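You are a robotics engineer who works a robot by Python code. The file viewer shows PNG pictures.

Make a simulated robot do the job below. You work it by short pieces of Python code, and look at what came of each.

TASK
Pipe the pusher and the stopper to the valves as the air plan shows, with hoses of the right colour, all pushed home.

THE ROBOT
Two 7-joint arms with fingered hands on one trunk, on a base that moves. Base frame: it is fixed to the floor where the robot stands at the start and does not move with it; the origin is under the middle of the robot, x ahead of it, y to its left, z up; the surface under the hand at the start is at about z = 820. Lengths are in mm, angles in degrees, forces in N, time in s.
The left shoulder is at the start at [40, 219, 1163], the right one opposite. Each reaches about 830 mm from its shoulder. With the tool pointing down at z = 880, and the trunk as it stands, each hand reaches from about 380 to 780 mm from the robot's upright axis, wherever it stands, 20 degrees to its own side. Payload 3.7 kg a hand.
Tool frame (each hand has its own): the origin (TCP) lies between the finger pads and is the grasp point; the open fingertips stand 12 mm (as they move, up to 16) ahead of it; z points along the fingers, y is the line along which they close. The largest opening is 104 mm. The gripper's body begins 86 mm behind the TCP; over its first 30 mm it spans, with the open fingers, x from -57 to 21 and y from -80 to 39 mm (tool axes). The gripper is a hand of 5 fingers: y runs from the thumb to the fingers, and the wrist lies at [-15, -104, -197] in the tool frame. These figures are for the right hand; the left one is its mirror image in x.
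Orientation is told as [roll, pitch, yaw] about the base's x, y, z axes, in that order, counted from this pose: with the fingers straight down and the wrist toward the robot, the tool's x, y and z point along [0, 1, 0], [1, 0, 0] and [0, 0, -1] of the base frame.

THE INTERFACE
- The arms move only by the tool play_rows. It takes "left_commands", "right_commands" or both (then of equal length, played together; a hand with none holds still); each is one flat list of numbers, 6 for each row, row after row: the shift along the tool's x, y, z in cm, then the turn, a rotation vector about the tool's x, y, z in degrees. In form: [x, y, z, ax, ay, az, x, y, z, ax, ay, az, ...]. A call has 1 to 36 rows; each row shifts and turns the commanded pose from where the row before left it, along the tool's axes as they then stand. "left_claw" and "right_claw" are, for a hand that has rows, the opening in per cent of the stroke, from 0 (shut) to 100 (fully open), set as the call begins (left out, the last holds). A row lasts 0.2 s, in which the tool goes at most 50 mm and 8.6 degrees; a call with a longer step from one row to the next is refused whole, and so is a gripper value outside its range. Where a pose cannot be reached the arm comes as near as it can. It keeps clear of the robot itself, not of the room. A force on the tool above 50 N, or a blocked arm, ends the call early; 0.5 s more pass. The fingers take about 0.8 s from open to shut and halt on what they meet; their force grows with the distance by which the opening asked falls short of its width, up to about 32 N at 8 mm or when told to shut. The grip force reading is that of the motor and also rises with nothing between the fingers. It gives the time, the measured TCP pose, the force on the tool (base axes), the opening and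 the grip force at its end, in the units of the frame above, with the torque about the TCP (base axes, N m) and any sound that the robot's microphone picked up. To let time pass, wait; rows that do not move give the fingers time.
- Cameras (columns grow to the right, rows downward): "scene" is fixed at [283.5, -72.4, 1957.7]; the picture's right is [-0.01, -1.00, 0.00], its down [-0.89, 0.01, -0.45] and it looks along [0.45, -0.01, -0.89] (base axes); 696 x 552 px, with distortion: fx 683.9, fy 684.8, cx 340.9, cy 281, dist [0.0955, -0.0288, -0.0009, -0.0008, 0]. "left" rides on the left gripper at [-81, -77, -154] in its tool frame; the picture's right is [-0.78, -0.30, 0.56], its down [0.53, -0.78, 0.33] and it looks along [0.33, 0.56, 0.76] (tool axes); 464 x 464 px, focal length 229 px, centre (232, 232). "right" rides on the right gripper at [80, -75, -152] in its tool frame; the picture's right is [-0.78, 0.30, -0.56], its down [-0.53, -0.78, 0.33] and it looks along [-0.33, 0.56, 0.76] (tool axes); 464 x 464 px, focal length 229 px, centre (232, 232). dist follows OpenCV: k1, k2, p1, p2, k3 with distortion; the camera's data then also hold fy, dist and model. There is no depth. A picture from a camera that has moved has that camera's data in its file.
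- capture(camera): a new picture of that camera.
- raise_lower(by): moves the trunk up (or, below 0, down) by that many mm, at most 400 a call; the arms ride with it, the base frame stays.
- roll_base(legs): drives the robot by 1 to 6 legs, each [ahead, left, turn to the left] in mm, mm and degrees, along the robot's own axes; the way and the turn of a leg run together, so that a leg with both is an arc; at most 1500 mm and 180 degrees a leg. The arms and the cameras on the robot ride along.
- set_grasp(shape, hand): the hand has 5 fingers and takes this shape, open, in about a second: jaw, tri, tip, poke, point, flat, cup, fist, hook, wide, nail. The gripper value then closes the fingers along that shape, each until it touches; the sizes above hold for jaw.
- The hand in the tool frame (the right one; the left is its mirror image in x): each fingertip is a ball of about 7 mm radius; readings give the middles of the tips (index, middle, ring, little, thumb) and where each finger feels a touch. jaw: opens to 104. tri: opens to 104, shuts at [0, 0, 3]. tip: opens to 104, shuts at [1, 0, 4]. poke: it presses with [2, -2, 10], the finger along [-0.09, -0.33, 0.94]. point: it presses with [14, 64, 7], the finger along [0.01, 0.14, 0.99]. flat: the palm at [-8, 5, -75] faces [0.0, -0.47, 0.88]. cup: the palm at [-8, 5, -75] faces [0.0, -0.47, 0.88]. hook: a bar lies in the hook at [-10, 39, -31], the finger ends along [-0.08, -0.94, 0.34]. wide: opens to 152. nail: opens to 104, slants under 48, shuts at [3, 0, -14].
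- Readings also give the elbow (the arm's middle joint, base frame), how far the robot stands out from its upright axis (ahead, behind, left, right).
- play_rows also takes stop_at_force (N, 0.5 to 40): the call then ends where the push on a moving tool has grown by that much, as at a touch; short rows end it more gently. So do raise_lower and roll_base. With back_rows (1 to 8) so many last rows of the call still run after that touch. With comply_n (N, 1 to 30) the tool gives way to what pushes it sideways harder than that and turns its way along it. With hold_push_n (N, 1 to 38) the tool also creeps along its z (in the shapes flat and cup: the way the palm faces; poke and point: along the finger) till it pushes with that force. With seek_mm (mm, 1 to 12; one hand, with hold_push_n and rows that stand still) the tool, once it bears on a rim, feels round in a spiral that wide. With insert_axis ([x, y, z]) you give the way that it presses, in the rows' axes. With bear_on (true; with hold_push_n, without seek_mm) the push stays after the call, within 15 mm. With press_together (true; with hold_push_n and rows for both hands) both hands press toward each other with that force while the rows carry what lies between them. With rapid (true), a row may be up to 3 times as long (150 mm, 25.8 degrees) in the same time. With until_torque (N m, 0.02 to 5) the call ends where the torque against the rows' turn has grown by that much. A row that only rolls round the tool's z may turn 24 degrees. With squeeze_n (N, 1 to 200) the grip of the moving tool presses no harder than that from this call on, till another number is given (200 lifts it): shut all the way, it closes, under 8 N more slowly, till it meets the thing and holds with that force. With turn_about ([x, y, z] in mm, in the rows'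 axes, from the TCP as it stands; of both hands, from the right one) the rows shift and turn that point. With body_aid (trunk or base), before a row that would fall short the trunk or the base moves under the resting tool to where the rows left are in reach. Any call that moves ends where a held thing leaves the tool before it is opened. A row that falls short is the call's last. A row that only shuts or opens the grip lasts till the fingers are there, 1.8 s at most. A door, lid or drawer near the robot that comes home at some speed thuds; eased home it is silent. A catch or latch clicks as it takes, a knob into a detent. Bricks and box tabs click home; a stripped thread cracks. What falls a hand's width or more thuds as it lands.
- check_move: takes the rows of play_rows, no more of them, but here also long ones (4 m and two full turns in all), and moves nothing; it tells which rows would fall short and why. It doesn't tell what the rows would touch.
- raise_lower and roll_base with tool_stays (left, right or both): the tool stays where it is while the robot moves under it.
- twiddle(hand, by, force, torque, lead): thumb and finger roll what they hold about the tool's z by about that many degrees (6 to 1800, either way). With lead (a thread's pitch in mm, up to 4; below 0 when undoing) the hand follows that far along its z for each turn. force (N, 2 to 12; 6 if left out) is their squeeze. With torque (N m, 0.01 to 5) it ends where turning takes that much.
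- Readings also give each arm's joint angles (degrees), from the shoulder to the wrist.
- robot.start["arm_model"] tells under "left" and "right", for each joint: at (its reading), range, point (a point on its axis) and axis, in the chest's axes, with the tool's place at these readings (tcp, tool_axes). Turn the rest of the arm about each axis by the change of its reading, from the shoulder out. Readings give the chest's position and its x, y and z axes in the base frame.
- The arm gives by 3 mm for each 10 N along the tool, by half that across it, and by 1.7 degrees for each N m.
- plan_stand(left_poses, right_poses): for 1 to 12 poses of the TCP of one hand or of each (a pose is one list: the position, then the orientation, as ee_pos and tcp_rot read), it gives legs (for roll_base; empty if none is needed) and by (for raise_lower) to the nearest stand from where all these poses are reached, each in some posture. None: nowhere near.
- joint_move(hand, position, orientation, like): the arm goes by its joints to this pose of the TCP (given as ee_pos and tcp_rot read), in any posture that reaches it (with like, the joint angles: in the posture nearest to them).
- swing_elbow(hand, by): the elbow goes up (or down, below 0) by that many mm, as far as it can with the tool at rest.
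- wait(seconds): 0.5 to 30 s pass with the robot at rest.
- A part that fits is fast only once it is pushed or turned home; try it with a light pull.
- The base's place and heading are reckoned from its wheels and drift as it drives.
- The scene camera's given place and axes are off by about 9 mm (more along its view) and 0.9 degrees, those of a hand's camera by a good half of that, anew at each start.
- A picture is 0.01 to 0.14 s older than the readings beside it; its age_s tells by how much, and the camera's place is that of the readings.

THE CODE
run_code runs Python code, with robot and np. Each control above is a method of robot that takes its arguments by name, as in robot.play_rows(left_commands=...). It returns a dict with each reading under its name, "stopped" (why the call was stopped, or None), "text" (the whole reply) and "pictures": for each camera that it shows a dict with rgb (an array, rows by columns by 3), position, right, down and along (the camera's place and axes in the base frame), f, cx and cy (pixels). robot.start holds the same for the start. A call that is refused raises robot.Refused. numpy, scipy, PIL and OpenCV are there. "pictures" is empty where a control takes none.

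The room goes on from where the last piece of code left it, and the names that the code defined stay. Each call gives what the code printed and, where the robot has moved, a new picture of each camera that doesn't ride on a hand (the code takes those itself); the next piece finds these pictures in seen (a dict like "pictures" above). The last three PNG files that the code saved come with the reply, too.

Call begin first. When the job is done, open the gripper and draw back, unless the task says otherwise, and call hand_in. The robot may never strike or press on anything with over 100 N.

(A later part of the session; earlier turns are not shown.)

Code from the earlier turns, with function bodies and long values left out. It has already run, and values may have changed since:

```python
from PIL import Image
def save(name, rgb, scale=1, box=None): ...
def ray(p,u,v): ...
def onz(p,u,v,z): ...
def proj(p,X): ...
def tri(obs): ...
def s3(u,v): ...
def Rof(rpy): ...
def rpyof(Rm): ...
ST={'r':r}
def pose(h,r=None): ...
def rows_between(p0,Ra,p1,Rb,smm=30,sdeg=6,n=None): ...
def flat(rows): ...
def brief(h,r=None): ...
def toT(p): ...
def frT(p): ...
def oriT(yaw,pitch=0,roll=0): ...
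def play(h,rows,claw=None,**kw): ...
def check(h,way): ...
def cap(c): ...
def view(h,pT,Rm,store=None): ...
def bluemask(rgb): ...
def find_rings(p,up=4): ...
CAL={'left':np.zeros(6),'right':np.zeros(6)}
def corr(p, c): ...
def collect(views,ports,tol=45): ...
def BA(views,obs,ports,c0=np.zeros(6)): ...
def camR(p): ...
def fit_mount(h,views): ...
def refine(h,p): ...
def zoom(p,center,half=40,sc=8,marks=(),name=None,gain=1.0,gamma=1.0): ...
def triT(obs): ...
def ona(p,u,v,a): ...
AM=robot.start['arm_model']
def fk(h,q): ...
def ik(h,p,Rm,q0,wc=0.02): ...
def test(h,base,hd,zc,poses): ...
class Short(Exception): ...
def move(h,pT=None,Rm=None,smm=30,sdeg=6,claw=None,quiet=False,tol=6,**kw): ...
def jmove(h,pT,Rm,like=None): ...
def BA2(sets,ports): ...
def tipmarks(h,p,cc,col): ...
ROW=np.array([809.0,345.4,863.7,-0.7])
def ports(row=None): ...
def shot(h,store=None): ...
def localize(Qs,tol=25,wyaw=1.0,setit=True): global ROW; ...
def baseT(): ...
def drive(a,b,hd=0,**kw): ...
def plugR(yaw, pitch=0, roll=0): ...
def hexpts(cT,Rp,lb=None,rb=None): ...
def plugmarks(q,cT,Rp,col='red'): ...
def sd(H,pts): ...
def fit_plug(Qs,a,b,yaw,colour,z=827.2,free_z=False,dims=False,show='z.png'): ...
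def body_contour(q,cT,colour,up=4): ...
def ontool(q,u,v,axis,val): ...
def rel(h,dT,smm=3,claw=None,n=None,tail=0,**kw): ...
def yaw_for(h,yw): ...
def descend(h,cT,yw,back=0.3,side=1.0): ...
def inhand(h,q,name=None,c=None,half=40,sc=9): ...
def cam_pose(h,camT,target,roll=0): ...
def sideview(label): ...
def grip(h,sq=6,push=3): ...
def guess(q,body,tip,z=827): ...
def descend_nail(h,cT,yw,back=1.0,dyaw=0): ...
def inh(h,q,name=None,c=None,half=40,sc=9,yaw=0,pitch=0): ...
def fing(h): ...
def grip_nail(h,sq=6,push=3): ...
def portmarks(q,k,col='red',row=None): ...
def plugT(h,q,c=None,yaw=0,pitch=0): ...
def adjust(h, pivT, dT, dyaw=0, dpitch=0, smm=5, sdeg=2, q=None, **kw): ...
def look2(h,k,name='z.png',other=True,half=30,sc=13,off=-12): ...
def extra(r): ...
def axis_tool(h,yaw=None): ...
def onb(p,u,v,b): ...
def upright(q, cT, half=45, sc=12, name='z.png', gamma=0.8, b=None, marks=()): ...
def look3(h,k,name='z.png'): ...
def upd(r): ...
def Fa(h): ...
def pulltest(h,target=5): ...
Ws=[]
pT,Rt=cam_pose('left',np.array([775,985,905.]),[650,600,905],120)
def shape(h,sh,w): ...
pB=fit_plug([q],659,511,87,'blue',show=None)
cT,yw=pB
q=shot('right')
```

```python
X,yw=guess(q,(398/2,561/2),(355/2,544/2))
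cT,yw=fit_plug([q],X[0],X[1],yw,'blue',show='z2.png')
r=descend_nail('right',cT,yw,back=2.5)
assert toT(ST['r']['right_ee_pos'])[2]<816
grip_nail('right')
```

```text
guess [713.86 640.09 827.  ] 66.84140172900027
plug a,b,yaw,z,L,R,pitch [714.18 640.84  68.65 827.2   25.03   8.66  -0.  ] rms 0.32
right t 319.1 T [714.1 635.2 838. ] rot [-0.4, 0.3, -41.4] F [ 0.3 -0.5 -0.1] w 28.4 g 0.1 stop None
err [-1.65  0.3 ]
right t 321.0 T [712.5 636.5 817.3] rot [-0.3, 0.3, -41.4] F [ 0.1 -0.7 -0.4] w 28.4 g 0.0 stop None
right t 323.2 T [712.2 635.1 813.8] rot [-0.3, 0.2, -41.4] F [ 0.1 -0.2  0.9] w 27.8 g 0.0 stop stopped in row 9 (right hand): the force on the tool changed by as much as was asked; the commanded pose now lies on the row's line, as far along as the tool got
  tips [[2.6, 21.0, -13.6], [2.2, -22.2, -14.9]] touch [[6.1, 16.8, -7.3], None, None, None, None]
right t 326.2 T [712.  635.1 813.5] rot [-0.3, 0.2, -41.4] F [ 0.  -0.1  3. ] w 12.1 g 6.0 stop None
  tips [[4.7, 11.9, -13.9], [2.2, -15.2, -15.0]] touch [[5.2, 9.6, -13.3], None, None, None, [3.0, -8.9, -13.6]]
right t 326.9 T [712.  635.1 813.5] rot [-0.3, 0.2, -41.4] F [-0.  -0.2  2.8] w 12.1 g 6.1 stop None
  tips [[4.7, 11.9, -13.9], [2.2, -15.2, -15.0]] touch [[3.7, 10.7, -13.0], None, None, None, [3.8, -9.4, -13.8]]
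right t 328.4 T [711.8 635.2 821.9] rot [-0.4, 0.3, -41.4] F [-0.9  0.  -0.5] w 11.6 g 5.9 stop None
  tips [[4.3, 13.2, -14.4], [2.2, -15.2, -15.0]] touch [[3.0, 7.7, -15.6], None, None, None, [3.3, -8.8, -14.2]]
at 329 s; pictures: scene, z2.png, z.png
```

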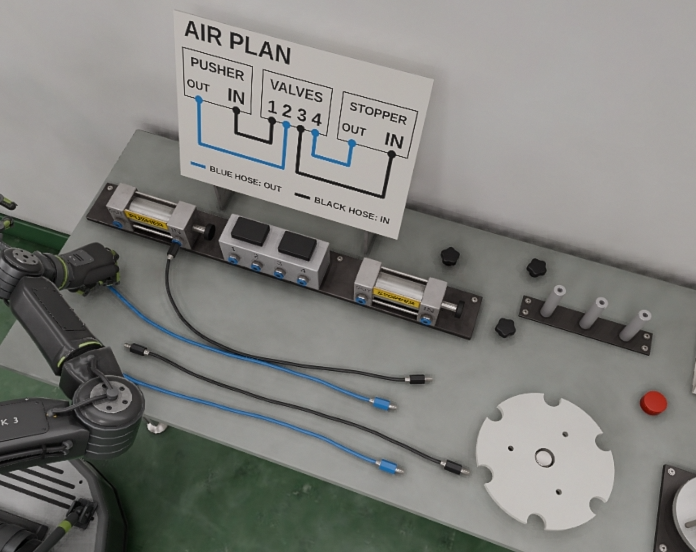

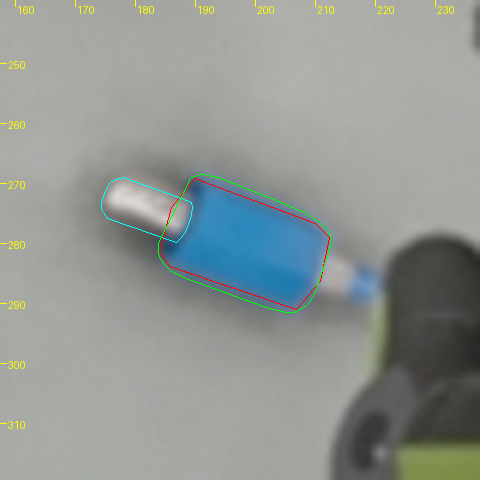

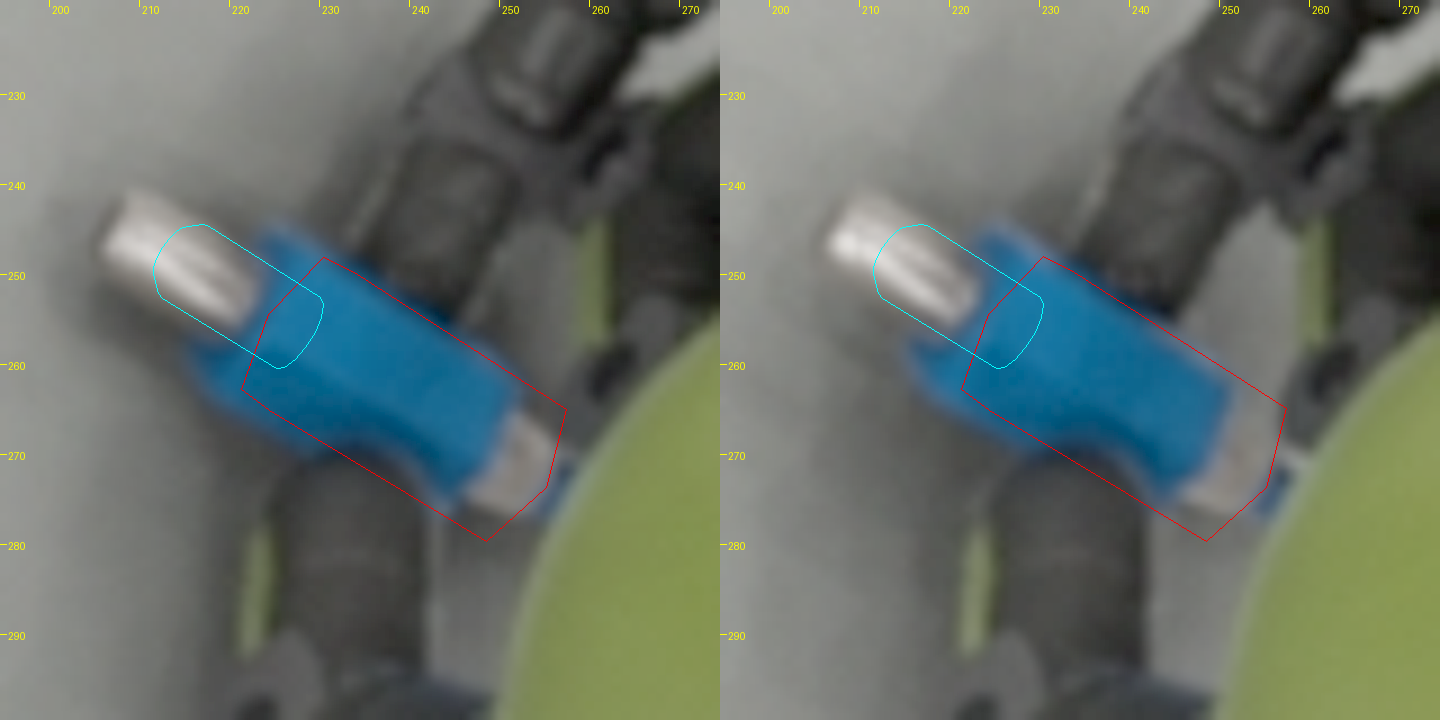

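```python
r=play('right',[[0]*6]*2,0,squeeze_n=10)
move('right',[735,640,826],oriT(-60),smm=10,sdeg=4);fing('right')
move('right',[750,641,828],oriT(-92),smm=10,sdeg=4);fing('right')
move('right',[762,641,849],oriT(-92),smm=6);print(ST['r']['right_joint angles'])
def look4(h,k,name='z.png',cen=None,off=-22):
    o='left' if h=='right' else 'right'
    q=shot(h);qo=corr(refine(o,cap(o)),CAL[o]);P_=ports()[k]
    a=zoom(q,cen or ((222,250) if h=='right' else (243,258)),40,10,gamma=.7);b=upright(qo,P_+[off,0,0],half=40,sc=10,name=None)
    Image.fromarray(np.hstack([a,b])).save(name);brief(h);fing(h);return q,qo
q,ql=look4('right','PO')
```

```text
right t 331.9 T [735.8 640.7 827. ] rot [0.2, 0.0, -79.9] F [ 0.5 -0.   0.1] w 10.0 g 9.7 stop None
  tips [[3.9, 11.6, -14.0], [1.0, -13.7, -15.2]] touch [[2.9, 6.3, -15.5], None, None, None, [1.6, -9.3, -12.5]]
right t 334.2 T [748.4 640.5 827.1] rot [0.1, 0.0, -111.9] F [ 0.4 -0.4 -0.4] w 9.1 g 10.0 stop None
  tips [[3.3, 11.1, -12.8], [1.3, -14.1, -14.8]] touch [[2.9, 7.2, -15.1], None, None, None, [1.7, -9.9, -12.9]]
right t 335.8 T [761.7 640.8 849.9] rot [0.1, 0.0, -111.8] F [ 0.1 -0.8 -0.2] w 8.7 g 9.6 stop None
[76.4, 22.0, -95.0, 73.6, -121.0, 107.2, -36.0]
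right t 336.4 T [761.6 640.6 849.6] rot [0.0, 0.0, -111.8] F [ 0.4  0.2 -0.3] w 10.3 g 10.4 stop None
  tips [[4.4, 10.5, -13.7], [3.0, -14.4, -15.4]] touch [[3.6, 7.0, -15.2], None, None, None, [4.0, -7.6, -14.4]]
at 337 s; pictures: scene, z.png
```

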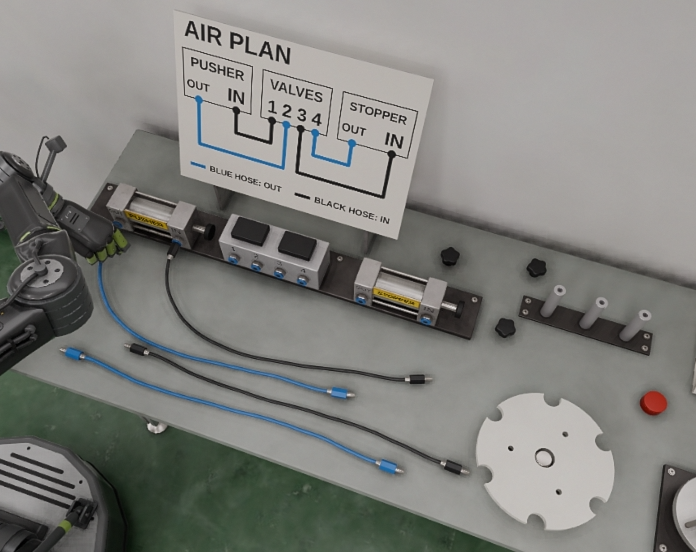

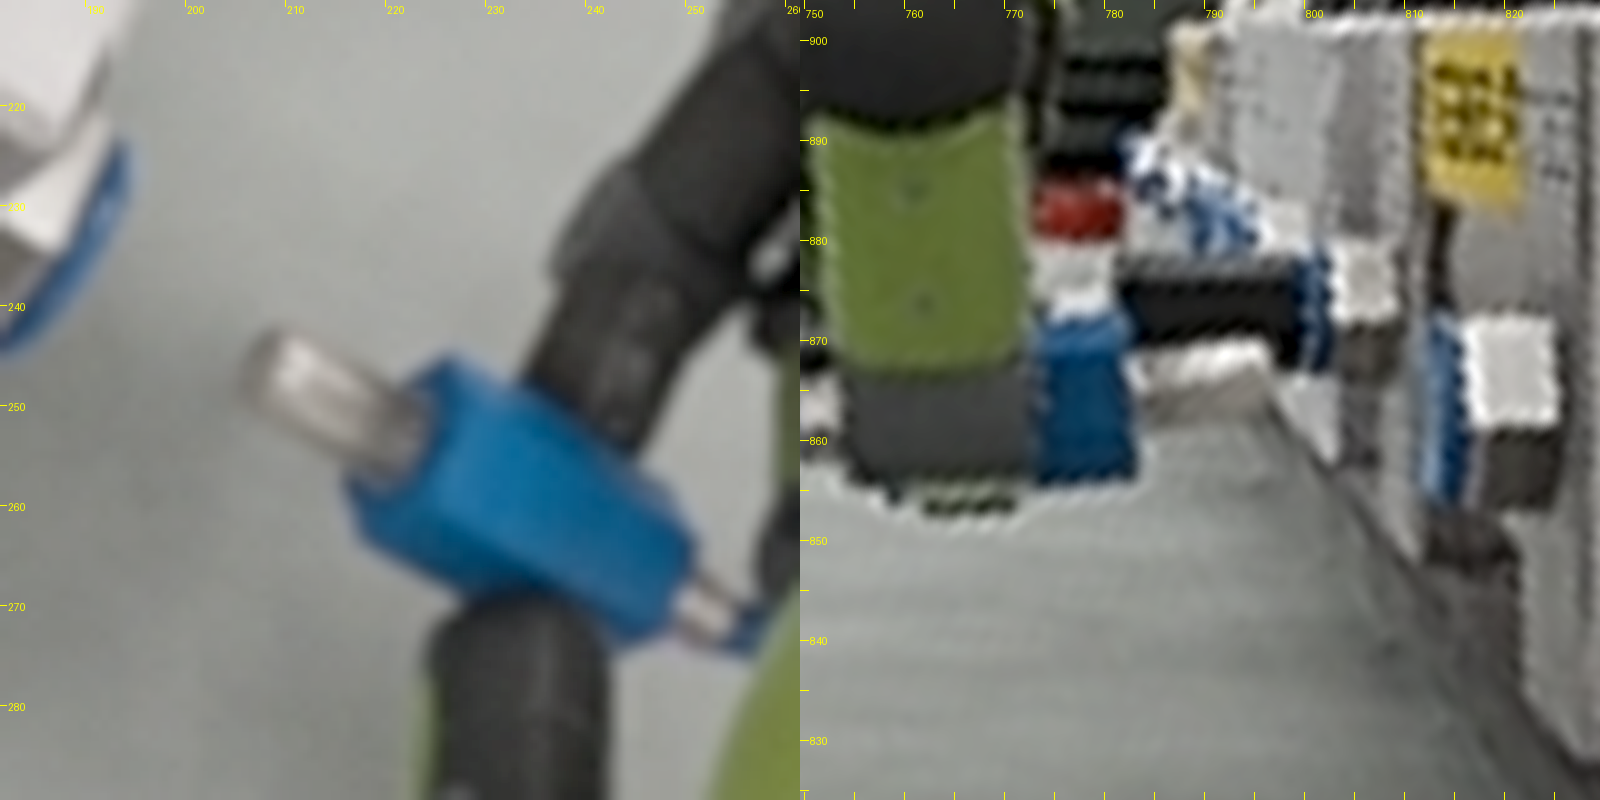

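```python
def side_pt(qo,k,px,py,off=-22):
    P_=ports()[k];X=np.array([P_[0]+off+(px-1200)/10,P_[1],P_[2]-(py-400)/10]);return proj(qo,frT(X))
def solve(q,qo,k,own,side,off=-22):
    out={}
    for n in own:
        uv=side_pt(qo,k,*side[n],off);o,d=ray(qo,*uv);o,d=toT(o),toT(d)
        b=ports()[k][1]
        for it in range(4):
            S_=o+d*(b-o[1])/d[1];X=toT(onz(q,*own[n],S_[2]));b=X[1]
        out[n]=np.array([S_[0],b,S_[2]]);print(n,out[n],'a(own)-a(side)',round(X[0]-S_[0],1))
    d=out['tip']-out['fer'];yaw=np.degrees(np.arctan2(d[1],d[0]));pit=np.degrees(np.arctan2(d[2],np.hypot(*d[:2])))
    print('yaw',round(yaw,1),'pitch',round(pit,1),'port-tip',out['port']-out['tip'],'model port',ports()[k])
    return out,yaw,pit
o_,yaw,pit=solve(q,ql,'PO',dict(tip=(208.3,245.3),root=(220.5,252.5),fer=(252.3,270.5),port=(188.3,234.3)),dict(tip=(1270,380),root=(1135,398),fer=(815,425),port=(1428,407.5)))
```

```text
tip [796.56 643.28 866.08] a(own)-a(side) 0.2
root [783.12 642.3  864.18] a(own)-a(side) 1.3
fer [750.97 640.26 861.23] a(own)-a(side) -1.5
port [812.48 642.12 863.21] a(own)-a(side) 1.1
yaw 3.8 pitch 6.1 port-tip [15.92 -1.16 -2.87] model port [811.6  642.64 864.01]
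at 337 s; pictures: none, as the robot has not moved
```

```python
def align(h,q,o_,yaw,pit,gap=5):
    tip=o_['tip'];r=adjust(h,tip,o_['port']-tip-[gap,0,0],dyaw=ROW[3]-yaw,dpitch=-pit,q=q,**{h+'_claw':0,'squeeze_n':13})
    ST['tipL']=q['R'].T@(frT(tip)-q['tcp']);ST['port']=o_['port'];return r
def tipnow(h,q=None):
    p,Rm=pose(h);a=toT(p+Rm@ST['tipL'])-ST['port']
    if q is not None: a=(a+toT(q['tcp']+q['R']@ST['tipL'])-ST['port'])/2
    print('   tip-port',a);return a
align('right',q,o_,yaw,pit)
q2,ql2=look4('right','PO');tipnow('right',q2)
```

```text
right t 338.5 T [773.4 643.4 849.3] rot [-6.0, -0.1, -116.0] F [-0.1 -0.4  0. ] w 9.3 g 13.1 stop None
right t 339.0 T [773.4 643.4 849.1] rot [-6.0, -0.1, -116.0] F [-0.   0.  -0.3] w 9.3 g 12.9 stop None
  tips [[4.4, 10.5, -13.7], [3.0, -14.4, -15.4]] touch [[4.1, 7.0, -13.6], None, None, None, [2.9, -7.7, -13.4]]
   tip-port [-4.43 -0.19 -0.04]
at 339 s; pictures: scene, z.png
```

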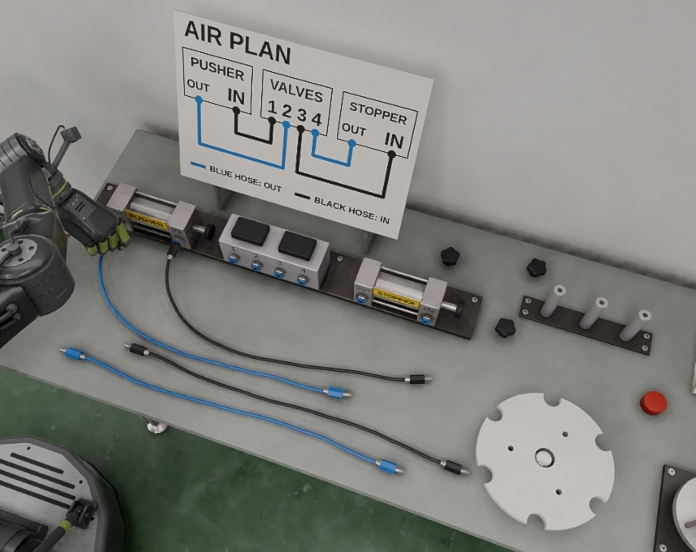

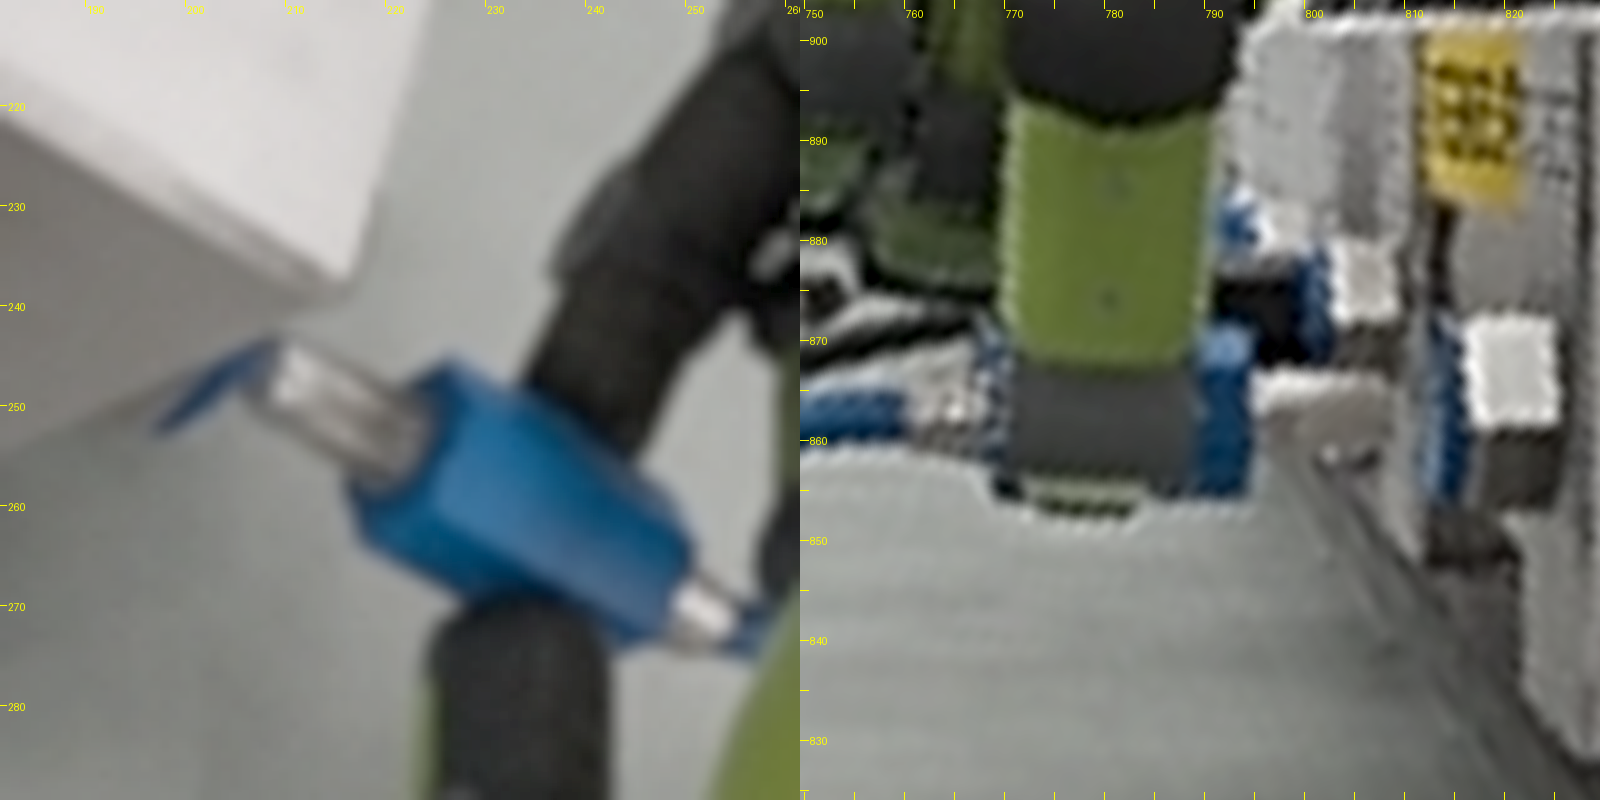

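```python
r=rel('right',[18,0,0.4],smm=1,stop_at_force=5);tipnow('right')
r=play('right',[[0]*6]*2,0,squeeze_n=16)
r=play('right',[[0]*6]*10,hold_push_n=12,seek_mm=2,insert_axis=axis_tool('right'));brief('right');extra(r)
q2,ql2=look4('right','PO');tipnow('right',q2)
```

```text
right t 342.5 T [782.5 642.7 849.7] rot [-6.0, -0.1, -116.0] F [-0.9 -1.2 -0.1] w 9.5 g 12.8 stop stopped in row 15 (right hand): the force on the tool changed by as much as was asked; the commanded pose now lies on the row's line, as far along as the tool got
   tip-port [ 4.62 -0.39 -0.52]
right t 353.7 T [788.3 643.7 849.8] rot [1.3, 1.4, -118.3] F [-6.3 -0.6 -1. ] w 9.0 g 16.2 stop stopped in row 10 (right hand): it sank and bears again, or is held from two sides; the commanded pose is now the measured one
    ['the right tool went since the first touch: [4.6, -0.7, 0.2]', 'stopped in row 10 (right hand): it sank and bears again, or is held from two sides; the commanded pose is now the measured one']
right t 354.2 T [788.2 643.7 849.9] rot [1.3, 1.4, -118.3] F [-4.3 -0.3 -1.6] w 9.0 g 16.7 stop None
  tips [[2.6, 10.9, -14.0], [3.0, -12.8, -15.1]] touch [[3.5, 7.5, -15.2], None, None, None, [3.2, -8.1, -15.3]]
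   tip-port [ 8.49 -1.24  4.08]
at 354 s; pictures: scene, z.png
```

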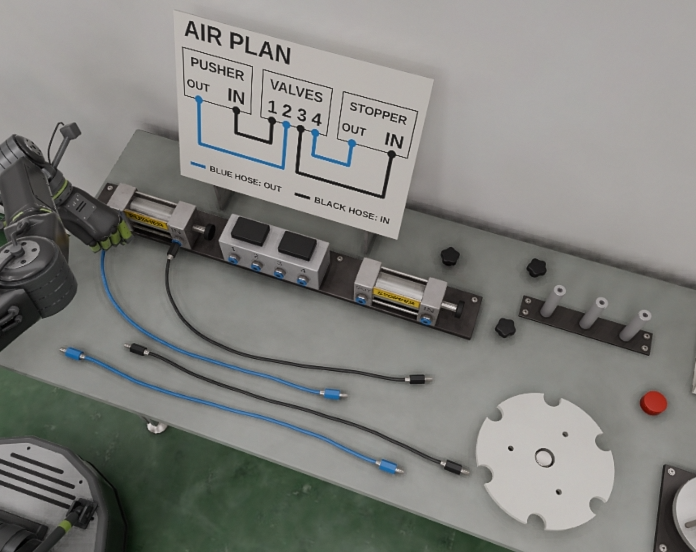

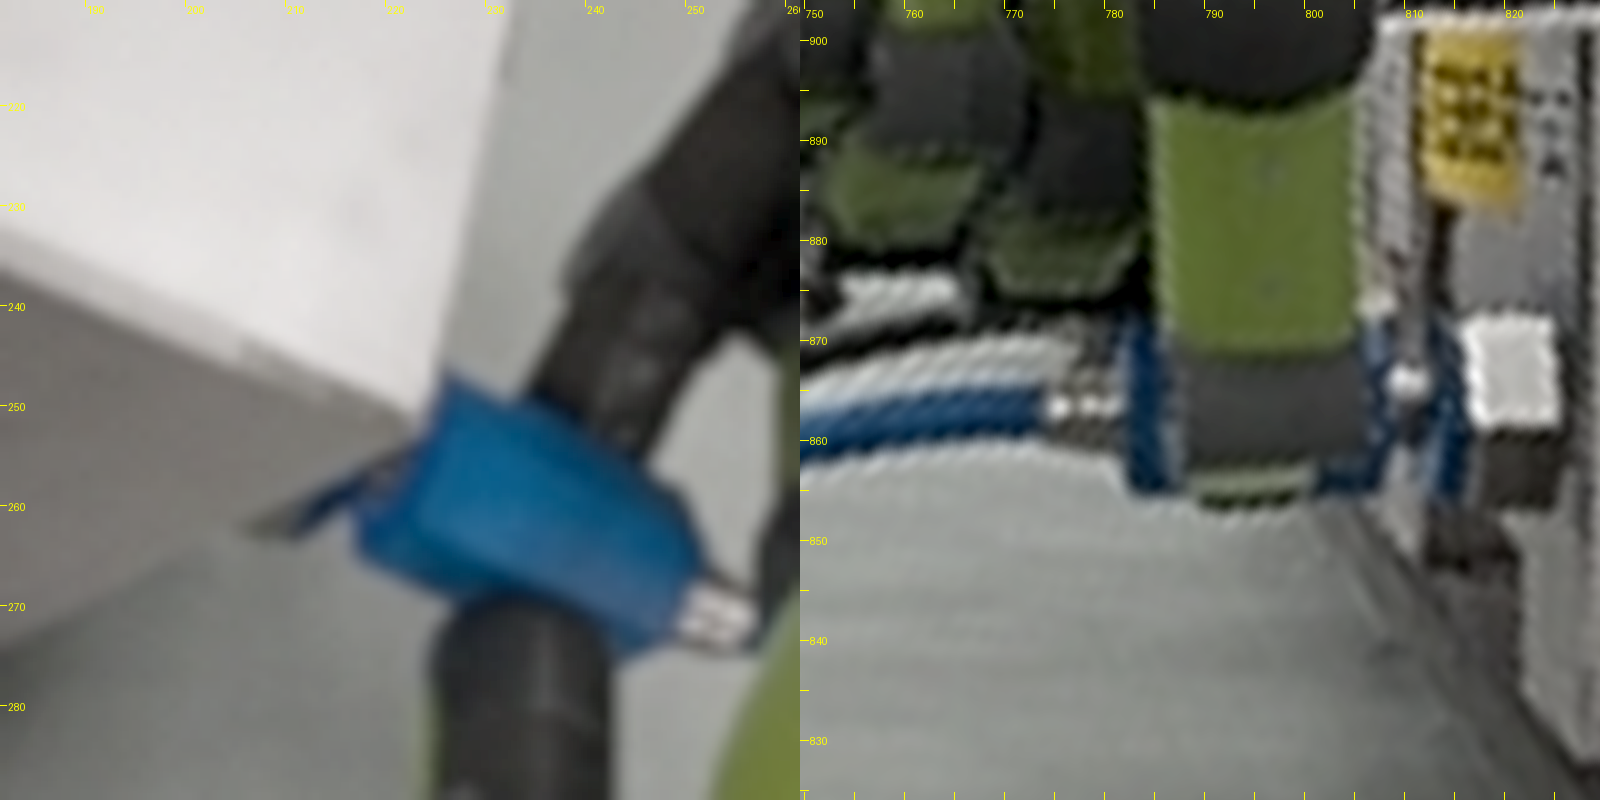

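```python
def push_home(h,F=26,sq=24,tries=3):
    n0=len(ST.get('heard',[]))
    play(h,[[0]*6]*2,0,squeeze_n=sq)
    for i in range(tries):
        r=play(h,[[0]*6]*10,hold_push_n=F,insert_axis=axis_tool(h));brief(h);fing(h)
        if len(ST.get('heard',[]))>n0: return True
        upd(robot.wait(seconds=0.5))
        if len(ST.get('heard',[]))>n0: return True
    return False
ok=push_home('right',tries=2);print(ok)
q2,ql2=look4('right','PO')
```

```text
HEARD>> snap
right t 357.1 T [799.  643.6 849.5] rot [1.2, 1.2, -119.0] F [-16.9  -1.   -0.5] w 8.0 g 23.7 stop None
  tips [[2.7, 10.7, -13.6], [-1.1, -11.9, -16.0]] touch [[2.9, 7.4, -14.0], None, None, None, [-1.7, -7.9, -14.7]]
True
right t 357.6 T [799.1 643.5 849.5] rot [1.3, 1.2, -119.0] F [-22.6  -1.3  -0.5] w 8.0 g 24.1 stop None
  tips [[2.7, 10.7, -13.6], [-3.0, -12.5, -16.9]] touch [[3.0, 6.7, -13.7], None, None, None, [-2.0, -8.5, -14.7]]
at 358 s; pictures: scene, z.png
```

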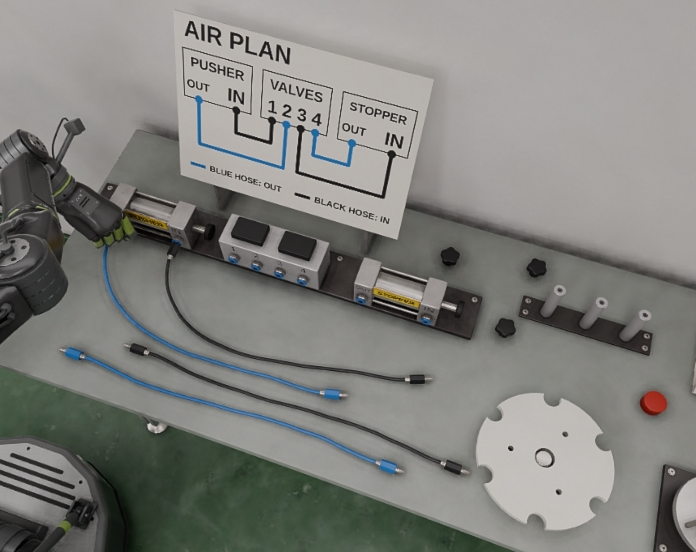

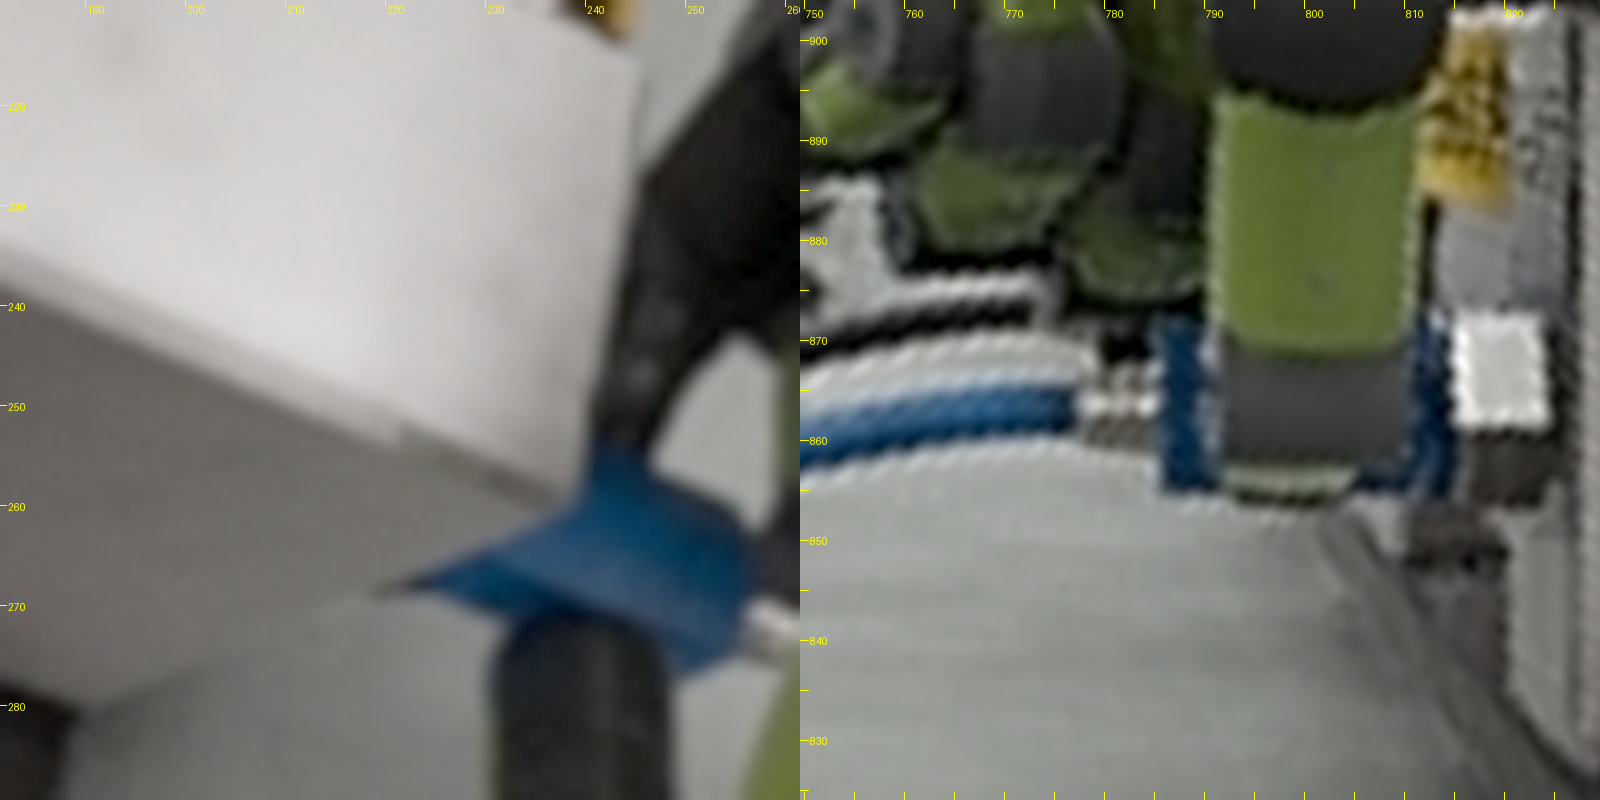

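```python
def finish(h,w=26,up=(-8,0,32)):
    pulltest(h)
    rel(h,[2,0,0],smm=1)
    play(h,[[0]*6]*5,w);brief(h);fing(h)
    r=rel(h,list(up),smm=5,stop_at_force=4)
    if r['stopped']: fing(h);raise Short()
finish('right')
move('right',[730,640,910],oriT(-60),smm=15)
q2,ql2=look4('right','PO');save('r.png',q2['rgb'],2)
```

```text
right t 358.9 T [798.9 643.5 849.4] rot [1.3, 1.2, -119.0] F [-19.3  -1.3   0.9] w 8.0 g 23.6 stop None
right t 360.2 T [798.4 643.6 849.4] rot [1.2, 1.3, -118.7] F [-14.1  -2.2  -0. ] w 8.0 g 23.6 stop None
right t 361.5 T [798.6 641.4 848.9] rot [1.2, 1.3, -118.6] F [-10.9  -2.   -0.1] w 8.0 g 24.3 stop None
right t 362.6 T [798.  641.4 849. ] rot [1.4, 1.4, -118.7] F [-6.7 -2.5 -0.8] w 8.0 g 23.9 stop None
right t 363.7 T [796.9 642.5 850.6] rot [1.4, 1.5, -118.6] F [-1.4 -1.7 -1.7] w 7.9 g 23.7 stop None
right t 364.6 T [796.5 642.5 850.7] rot [1.4, 1.4, -118.7] F [ 1.5 -2.3 -2.1] w 7.9 g 23.5 stop None
right t 365.5 T [796.4 642.5 850.8] rot [1.4, 1.4, -118.7] F [ 2.8 -2.9 -2.1] w 7.9 g 24.3 stop None
right t 366.4 T [795.2 642.4 849.3] rot [1.5, 1.4, -118.6] F [ 4.5 -2.2 -2.7] w 7.9 g 23.7 stop None
right t 367.3 T [794.9 642.4 849.6] rot [1.4, 1.5, -118.6] F [ 7.3 -1.3 -2.5] w 7.9 g 23.8 stop None
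  tips [[3.2, 9.9, -13.4], [-0.2, -13.2, -16.3]] touch [[3.1, 7.2, -13.7], None, None, None, [-0.3, -7.3, -14.8]]
right t 367.8 T [795.3 642.5 849.6] rot [1.4, 1.4, -118.7] F [ 4.5 -4.  -2.5] w 7.9 g 23.8 stop None
right t 370.2 T [796.7 641.4 850.9] rot [1.3, 1.4, -118.5] F [ 0.6 -0.4 -0.3] w 28.3 g 0.0 stop None
  tips [[2.9, 21.0, -14.2], [2.0, -20.6, -15.3]] touch [None, [-9.0, 3.2, -23.4], None, None, None]
right t 372.0 T [789.1 643.5 881.7] rot [1.4, 1.5, -118.5] F [ 0.2 -0.   0. ] w 28.2 g 0.1 stop None
right t 373.9 T [728.9 639.5 911.3] rot [-0.3, -0.1, -80.1] F [ 0.8 -0.5 -0.5] w 28.2 g 0.1 stop None
right t 374.4 T [727.5 639.8 912.2] rot [-0.1, -0.2, -80.1] F [0.4 0.4 0.1] w 28.2 g 0.1 stop None
  tips [[2.9, 21.0, -14.2], [2.0, -20.6, -15.3]] touch None
at 374 s; pictures: scene, z.png, r.png
```

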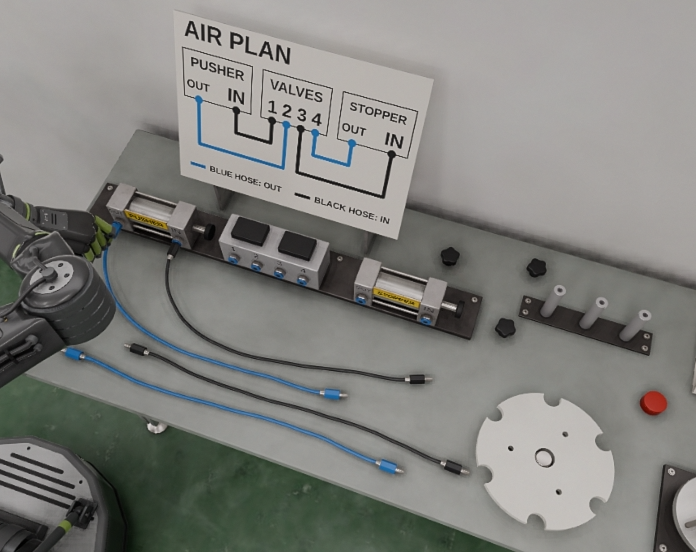

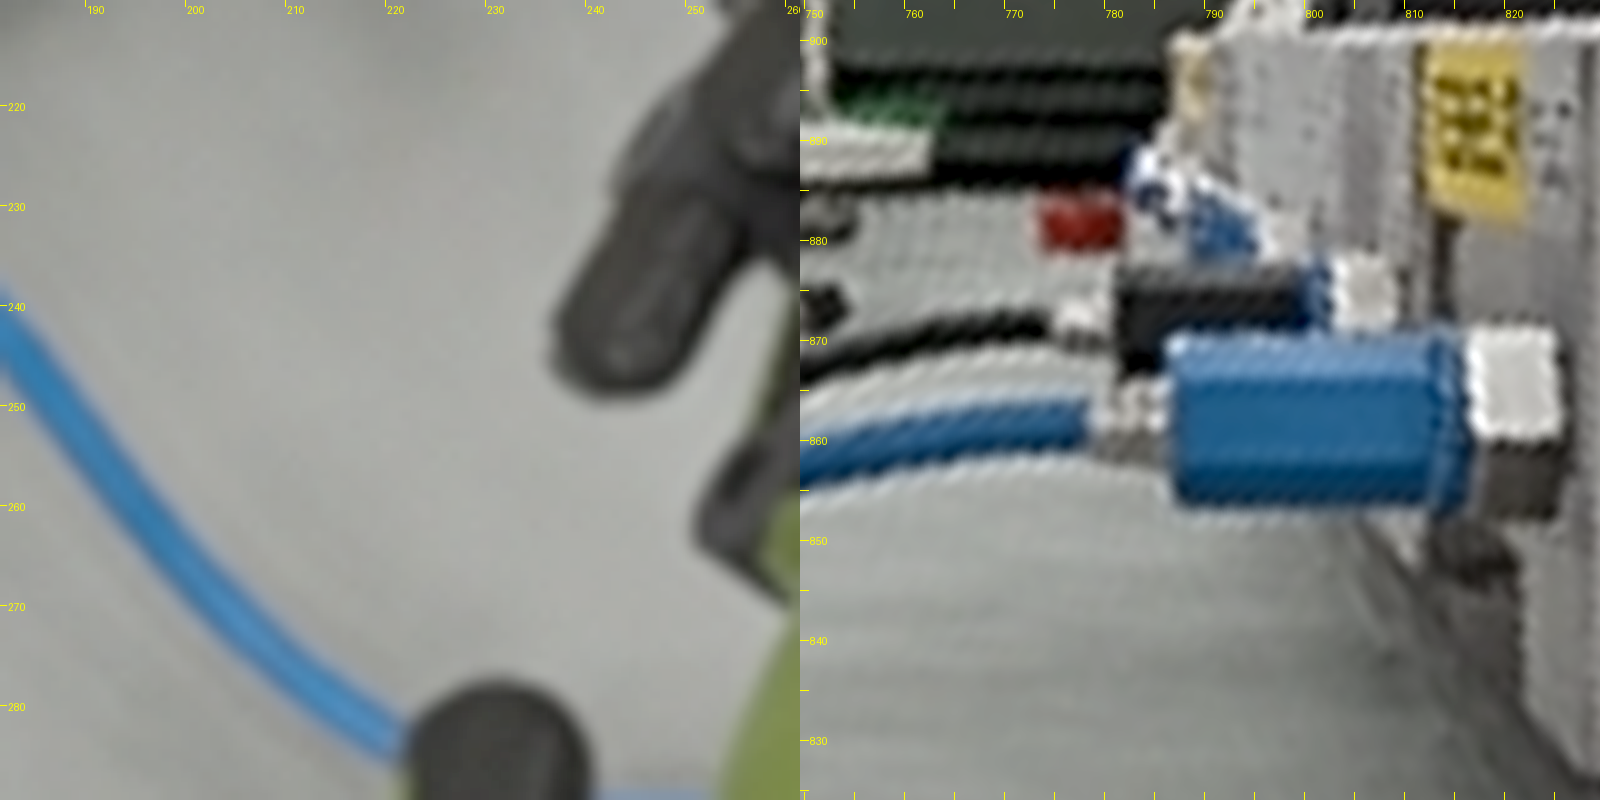

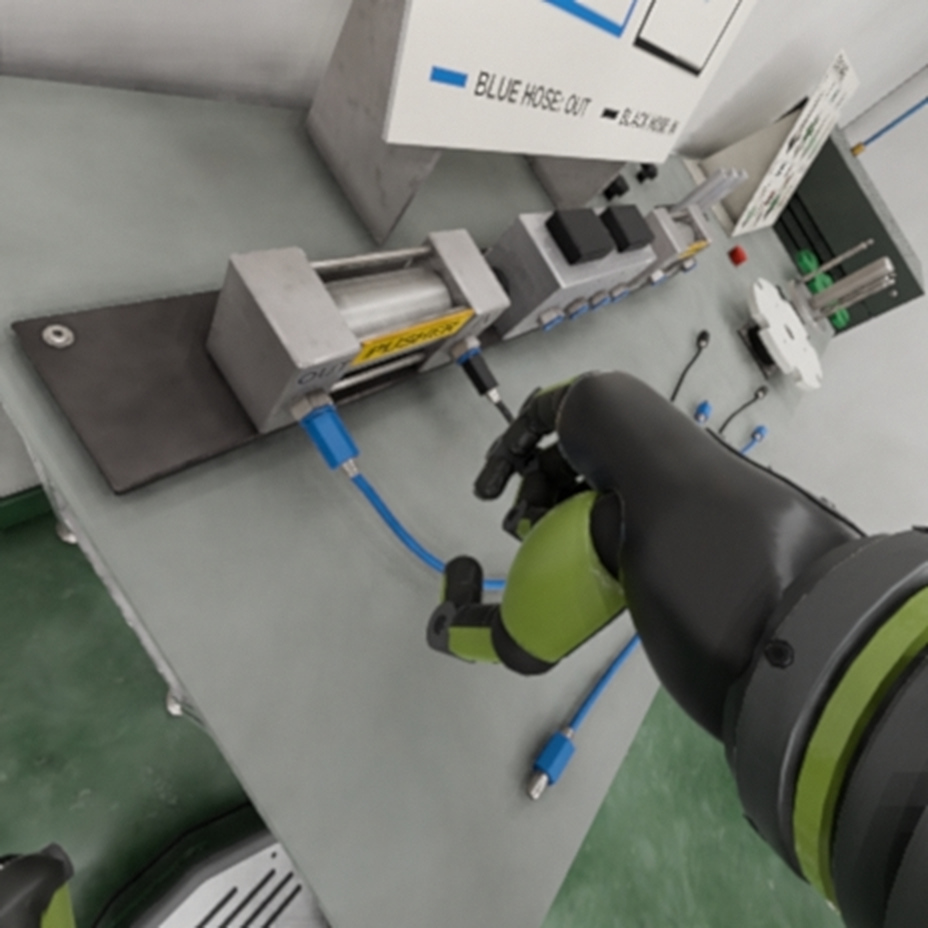

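```python
move('left',[700,900,1000],None,smm=30)
move('left',[640,1020,1060],oriT(-20),smm=40,sdeg=8)
move('right',[660,600,1030],oriT(0),smm=40,sdeg=8);print(ST['r']['left_joint angles'],ST['r']['right_joint angles'])
Sc=cap('scene')
for n,(u,v) in dict(A_r=(417,379),B_r=(332,395),C_r=(453,467),D_r=(388,466),C_l=(138,348),D_l=(74,354)).items():
    print(n,toT(onz(Sc,u,v,827)))
def oriI(h,pitch=0,roll=0,yaw=0):
    # insertion attitude: roll>0 raises the left side; pitch>0 = nose down
    return oriT((-90 if h=='right' else 90)+yaw,pitch,roll)
ps=[([715,40,815],oriT(0)),([650,180,815],oriT(0)),([760,413,850],oriI('left')),([800,413,850],oriI('left',5)),([760,368,850],oriI('left',0,20)),([800,368,850],oriI('left',5,20))]
for base,hd in [((230,200),0),((230,130),0),((230,60),0),((230,0),0)]:
    for zc in (1130,1190): test('left',base,hd,zc,ps)
```

```text
left t 376.5 T [ 698.6  901.9 1000.1] rot [71.5, 7.8, 176.4] F [-0.   0.6 -0.1] w 15.0 g 0.1 stop None
left t 381.1 T [ 641.5 1017.9 1060. ] rot [0.0, -0.2, -40.2] F [ 0.4  0.1 -0.4] w 15.0 g 0.0 stop None
right t 383.3 T [ 660.   599.1 1029.4] rot [0.3, -0.5, -19.8] F [0.7 0.2 0.3] w 28.2 g 0.0 stop None
[82.6, 59.3, -66.6, 132.7, 69.3, -82.3, 52.3] [107.0, 70.6, -101.9, 131.1, -116.6, 71.2, -114.9]
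A_r [700.02  32.92 827.  ]
B_r [624.63 161.74 827.  ]
C_r [576.98 -63.27 827.  ]
D_r [543.29  36.2  827.  ]
C_l [593.78 511.47 827.  ]
D_l [548.31 609.59 827.  ]
(230, 200) 0 1130 e0 m13 j4=73 j6=-83 | e0 m28 j4=112 j6=-87 | e0 m18 j4=79 j6=-97 | e0 m16 j4=58 j6=-99 | e0 m7 j4=63 j6=-108 | e0 m5 j4=39 j6=-110
(230, 200) 0 1190 e0 m12 j4=67 j6=-79 | e0 m28 j4=106 j6=-87 | e0 m17 j4=74 j6=-98 | e0 m18 j4=53 j6=-97 | e0 m8 j4=56 j6=-107 | e0 m7 j4=25 j6=-108
(230, 130) 0 1130 e0 m25 j4=88 j6=-82 | e0 m24 j4=120 j6=-86 | e0 m18 j4=82 j6=-97 | e0 m18 j4=62 j6=-97 | e0 m9 j4=72 j6=-106 | e0 m8 j4=52 j6=-107
(230, 130) 0 1190 e0 m25 j4=82 j6=-81 | e0 m30 j4=114 j6=-85 | e0 m19 j4=78 j6=-96 | e0 m20 j4=57 j6=-95 | e0 m10 j4=66 j6=-105 | e0 m10 j4=43 j6=-105
(230, 60) 0 1130 e0 m34 j4=99 j6=-81 | e0 m18 j4=126 j6=-83 | e0 m19 j4=82 j6=-96 | e0 m19 j4=63 j6=-96 | e0 m10 j4=77 j6=-105 | e0 m10 j4=59 j6=-105
(230, 60) 0 1190 e0 m35 j4=94 j6=-80 | e0 m24 j4=120 j6=-80 | e0 m18 j4=78 j6=-97 | e0 m22 j4=58 j6=-93 | e0 m11 j4=71 j6=-104 | e0 m12 j4=51 j6=-103
(230, 0) 0 1130 e0 m35 j4=106 j6=-80 | e0 m16 j4=128 j6=-77 | e0 m18 j4=80 j6=-97 | e0 m21 j4=60 j6=-94 | e0 m11 j4=79 j6=-104 | e0 m12 j4=61 j6=-103
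(230, 0) 0 1190 e0 m37 j4=101 j6=-78 | e0 m22 j4=122 j6=-73 | e0 m18 j4=76 j6=-97 | e0 m25 j4=55 j6=-90 | e0 m12 j4=73 j6=-103 | e0 m14 j4=53 j6=-101
at 383 s; pictures: scene
```

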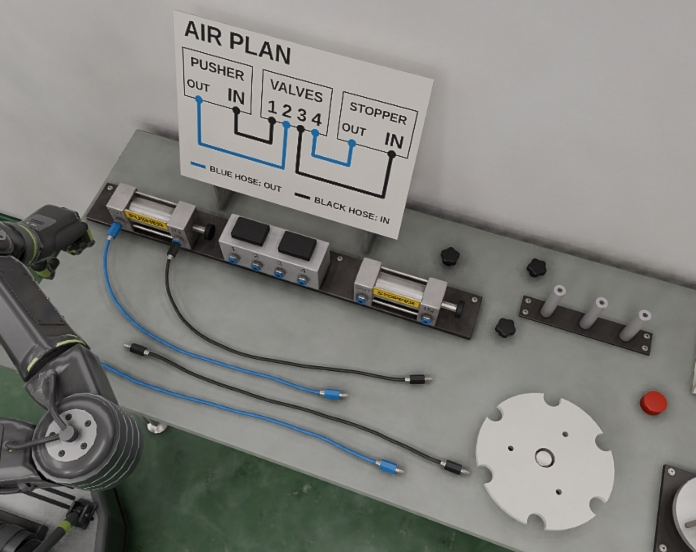

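```python
jmove('right',[660,590,1080],oriT(0),AM['right']['at'])
drive(228,110)
shape('left','nail',27)
Ws=[]
move('left',[690,400,940],oriT(0,-10));shot('left',Ws)
move('left',[715,300,900],oriT(20,-10));shot('left',Ws)
move('left',[715,180,900],oriT(10,0));shot('left',Ws)
localize(Ws);print(ports())
print(ST['r']['left_joint angles'])
save('l.png',np.hstack([v['rgb'] for v in Ws]),1.3)
```

```text
right t 385.6 T [ 661.7  589.6 1079.9] rot [0.0, 0.2, -19.9] F [-0.3 -0.  -0.6] w 28.2 g 0.0 stop None
   joints [64.4, 62.9, -40.9, 128.0, -115.0, 96.4, -128.4]
base (array([227.29, 114.65]), -0.6999999999999993) None
left t 395.4 T [689.8 399.9 940.9] rot [0.1, -9.8, -20.3] F [ 0.3  0.2 -0.4] w 28.7 g 0.0 stop None
left t 397.8 T [715.1 301.9 898.3] rot [-3.6, -9.6, 0.7] F [-0.6  0.1 -0.4] w 28.7 g 0.1 stop None
left t 399.9 T [716.  177.7 902.8] rot [-0.2, 0.2, -10.1] F [ 0.4 -0.1  0.9] w 28.7 g 0.1 stop None
ROW [804.74 341.45 863.62  -0.6 ] change [-6.24 -5.69 -0.4  -0.48] rms 1.5041812888140014 [(0, 'SO'), (0, '4'), (0, '3'), (0, '2'), (0, '1'), (1, 'SO'), (1, '4'), (1, '3'), (2, 'SI'), (2, 'SO')]
{'PO': array([807.82, 636.93, 863.62]), 'PI': array([806.61, 520.94, 863.62]), '1': array([805.44, 408.94, 863.62]), '2': array([804.98, 363.94, 863.62]), '3': array([804.51, 318.95, 863.62]), '4': array([804.04, 273.95, 863.62]), 'SO': array([802.87, 161.96, 863.62]), 'SI': array([801.66,  45.96, 863.62])}
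[64.3, 27.6, -77.1, 110.2, 31.7, -95.6, 84.6]
at 400 s; pictures: scene, l.png
```

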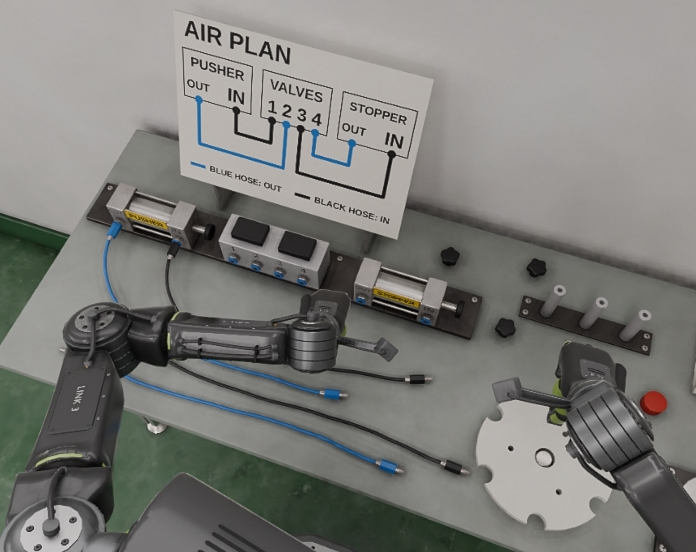

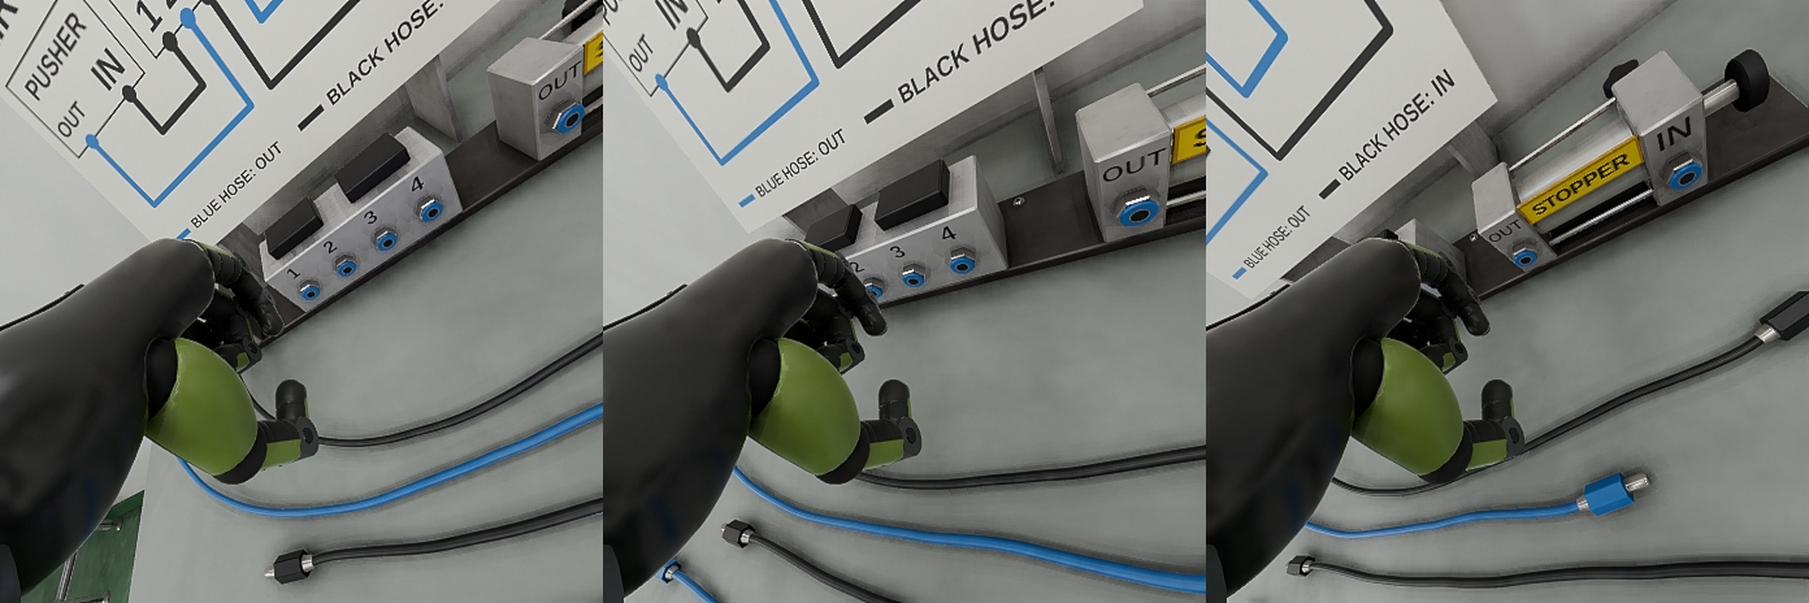

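```python
move('left',[708,35,885],oriT(15))
q=shot('left');save('l.png',q['rgb'],2)
pA2=fit_plug([q],712,30,-75,'black');print(ST['r']['left_joint angles'])
```

```text
left t 402.0 T [707.9  37.1 883.3] rot [0.4, 0.2, -5.1] F [-0.4 -0.4  0.2] w 28.7 g 0.0 stop None
plug a,b,yaw,z,L,R,pitch [708.07  27.76 -69.79 827.2   26.34   7.8    0.01] rms 0.93
[64.6, 0.9, -81.2, 88.8, 27.1, -101.6, 93.4]
at 403 s; pictures: scene, l.png, z.png
```

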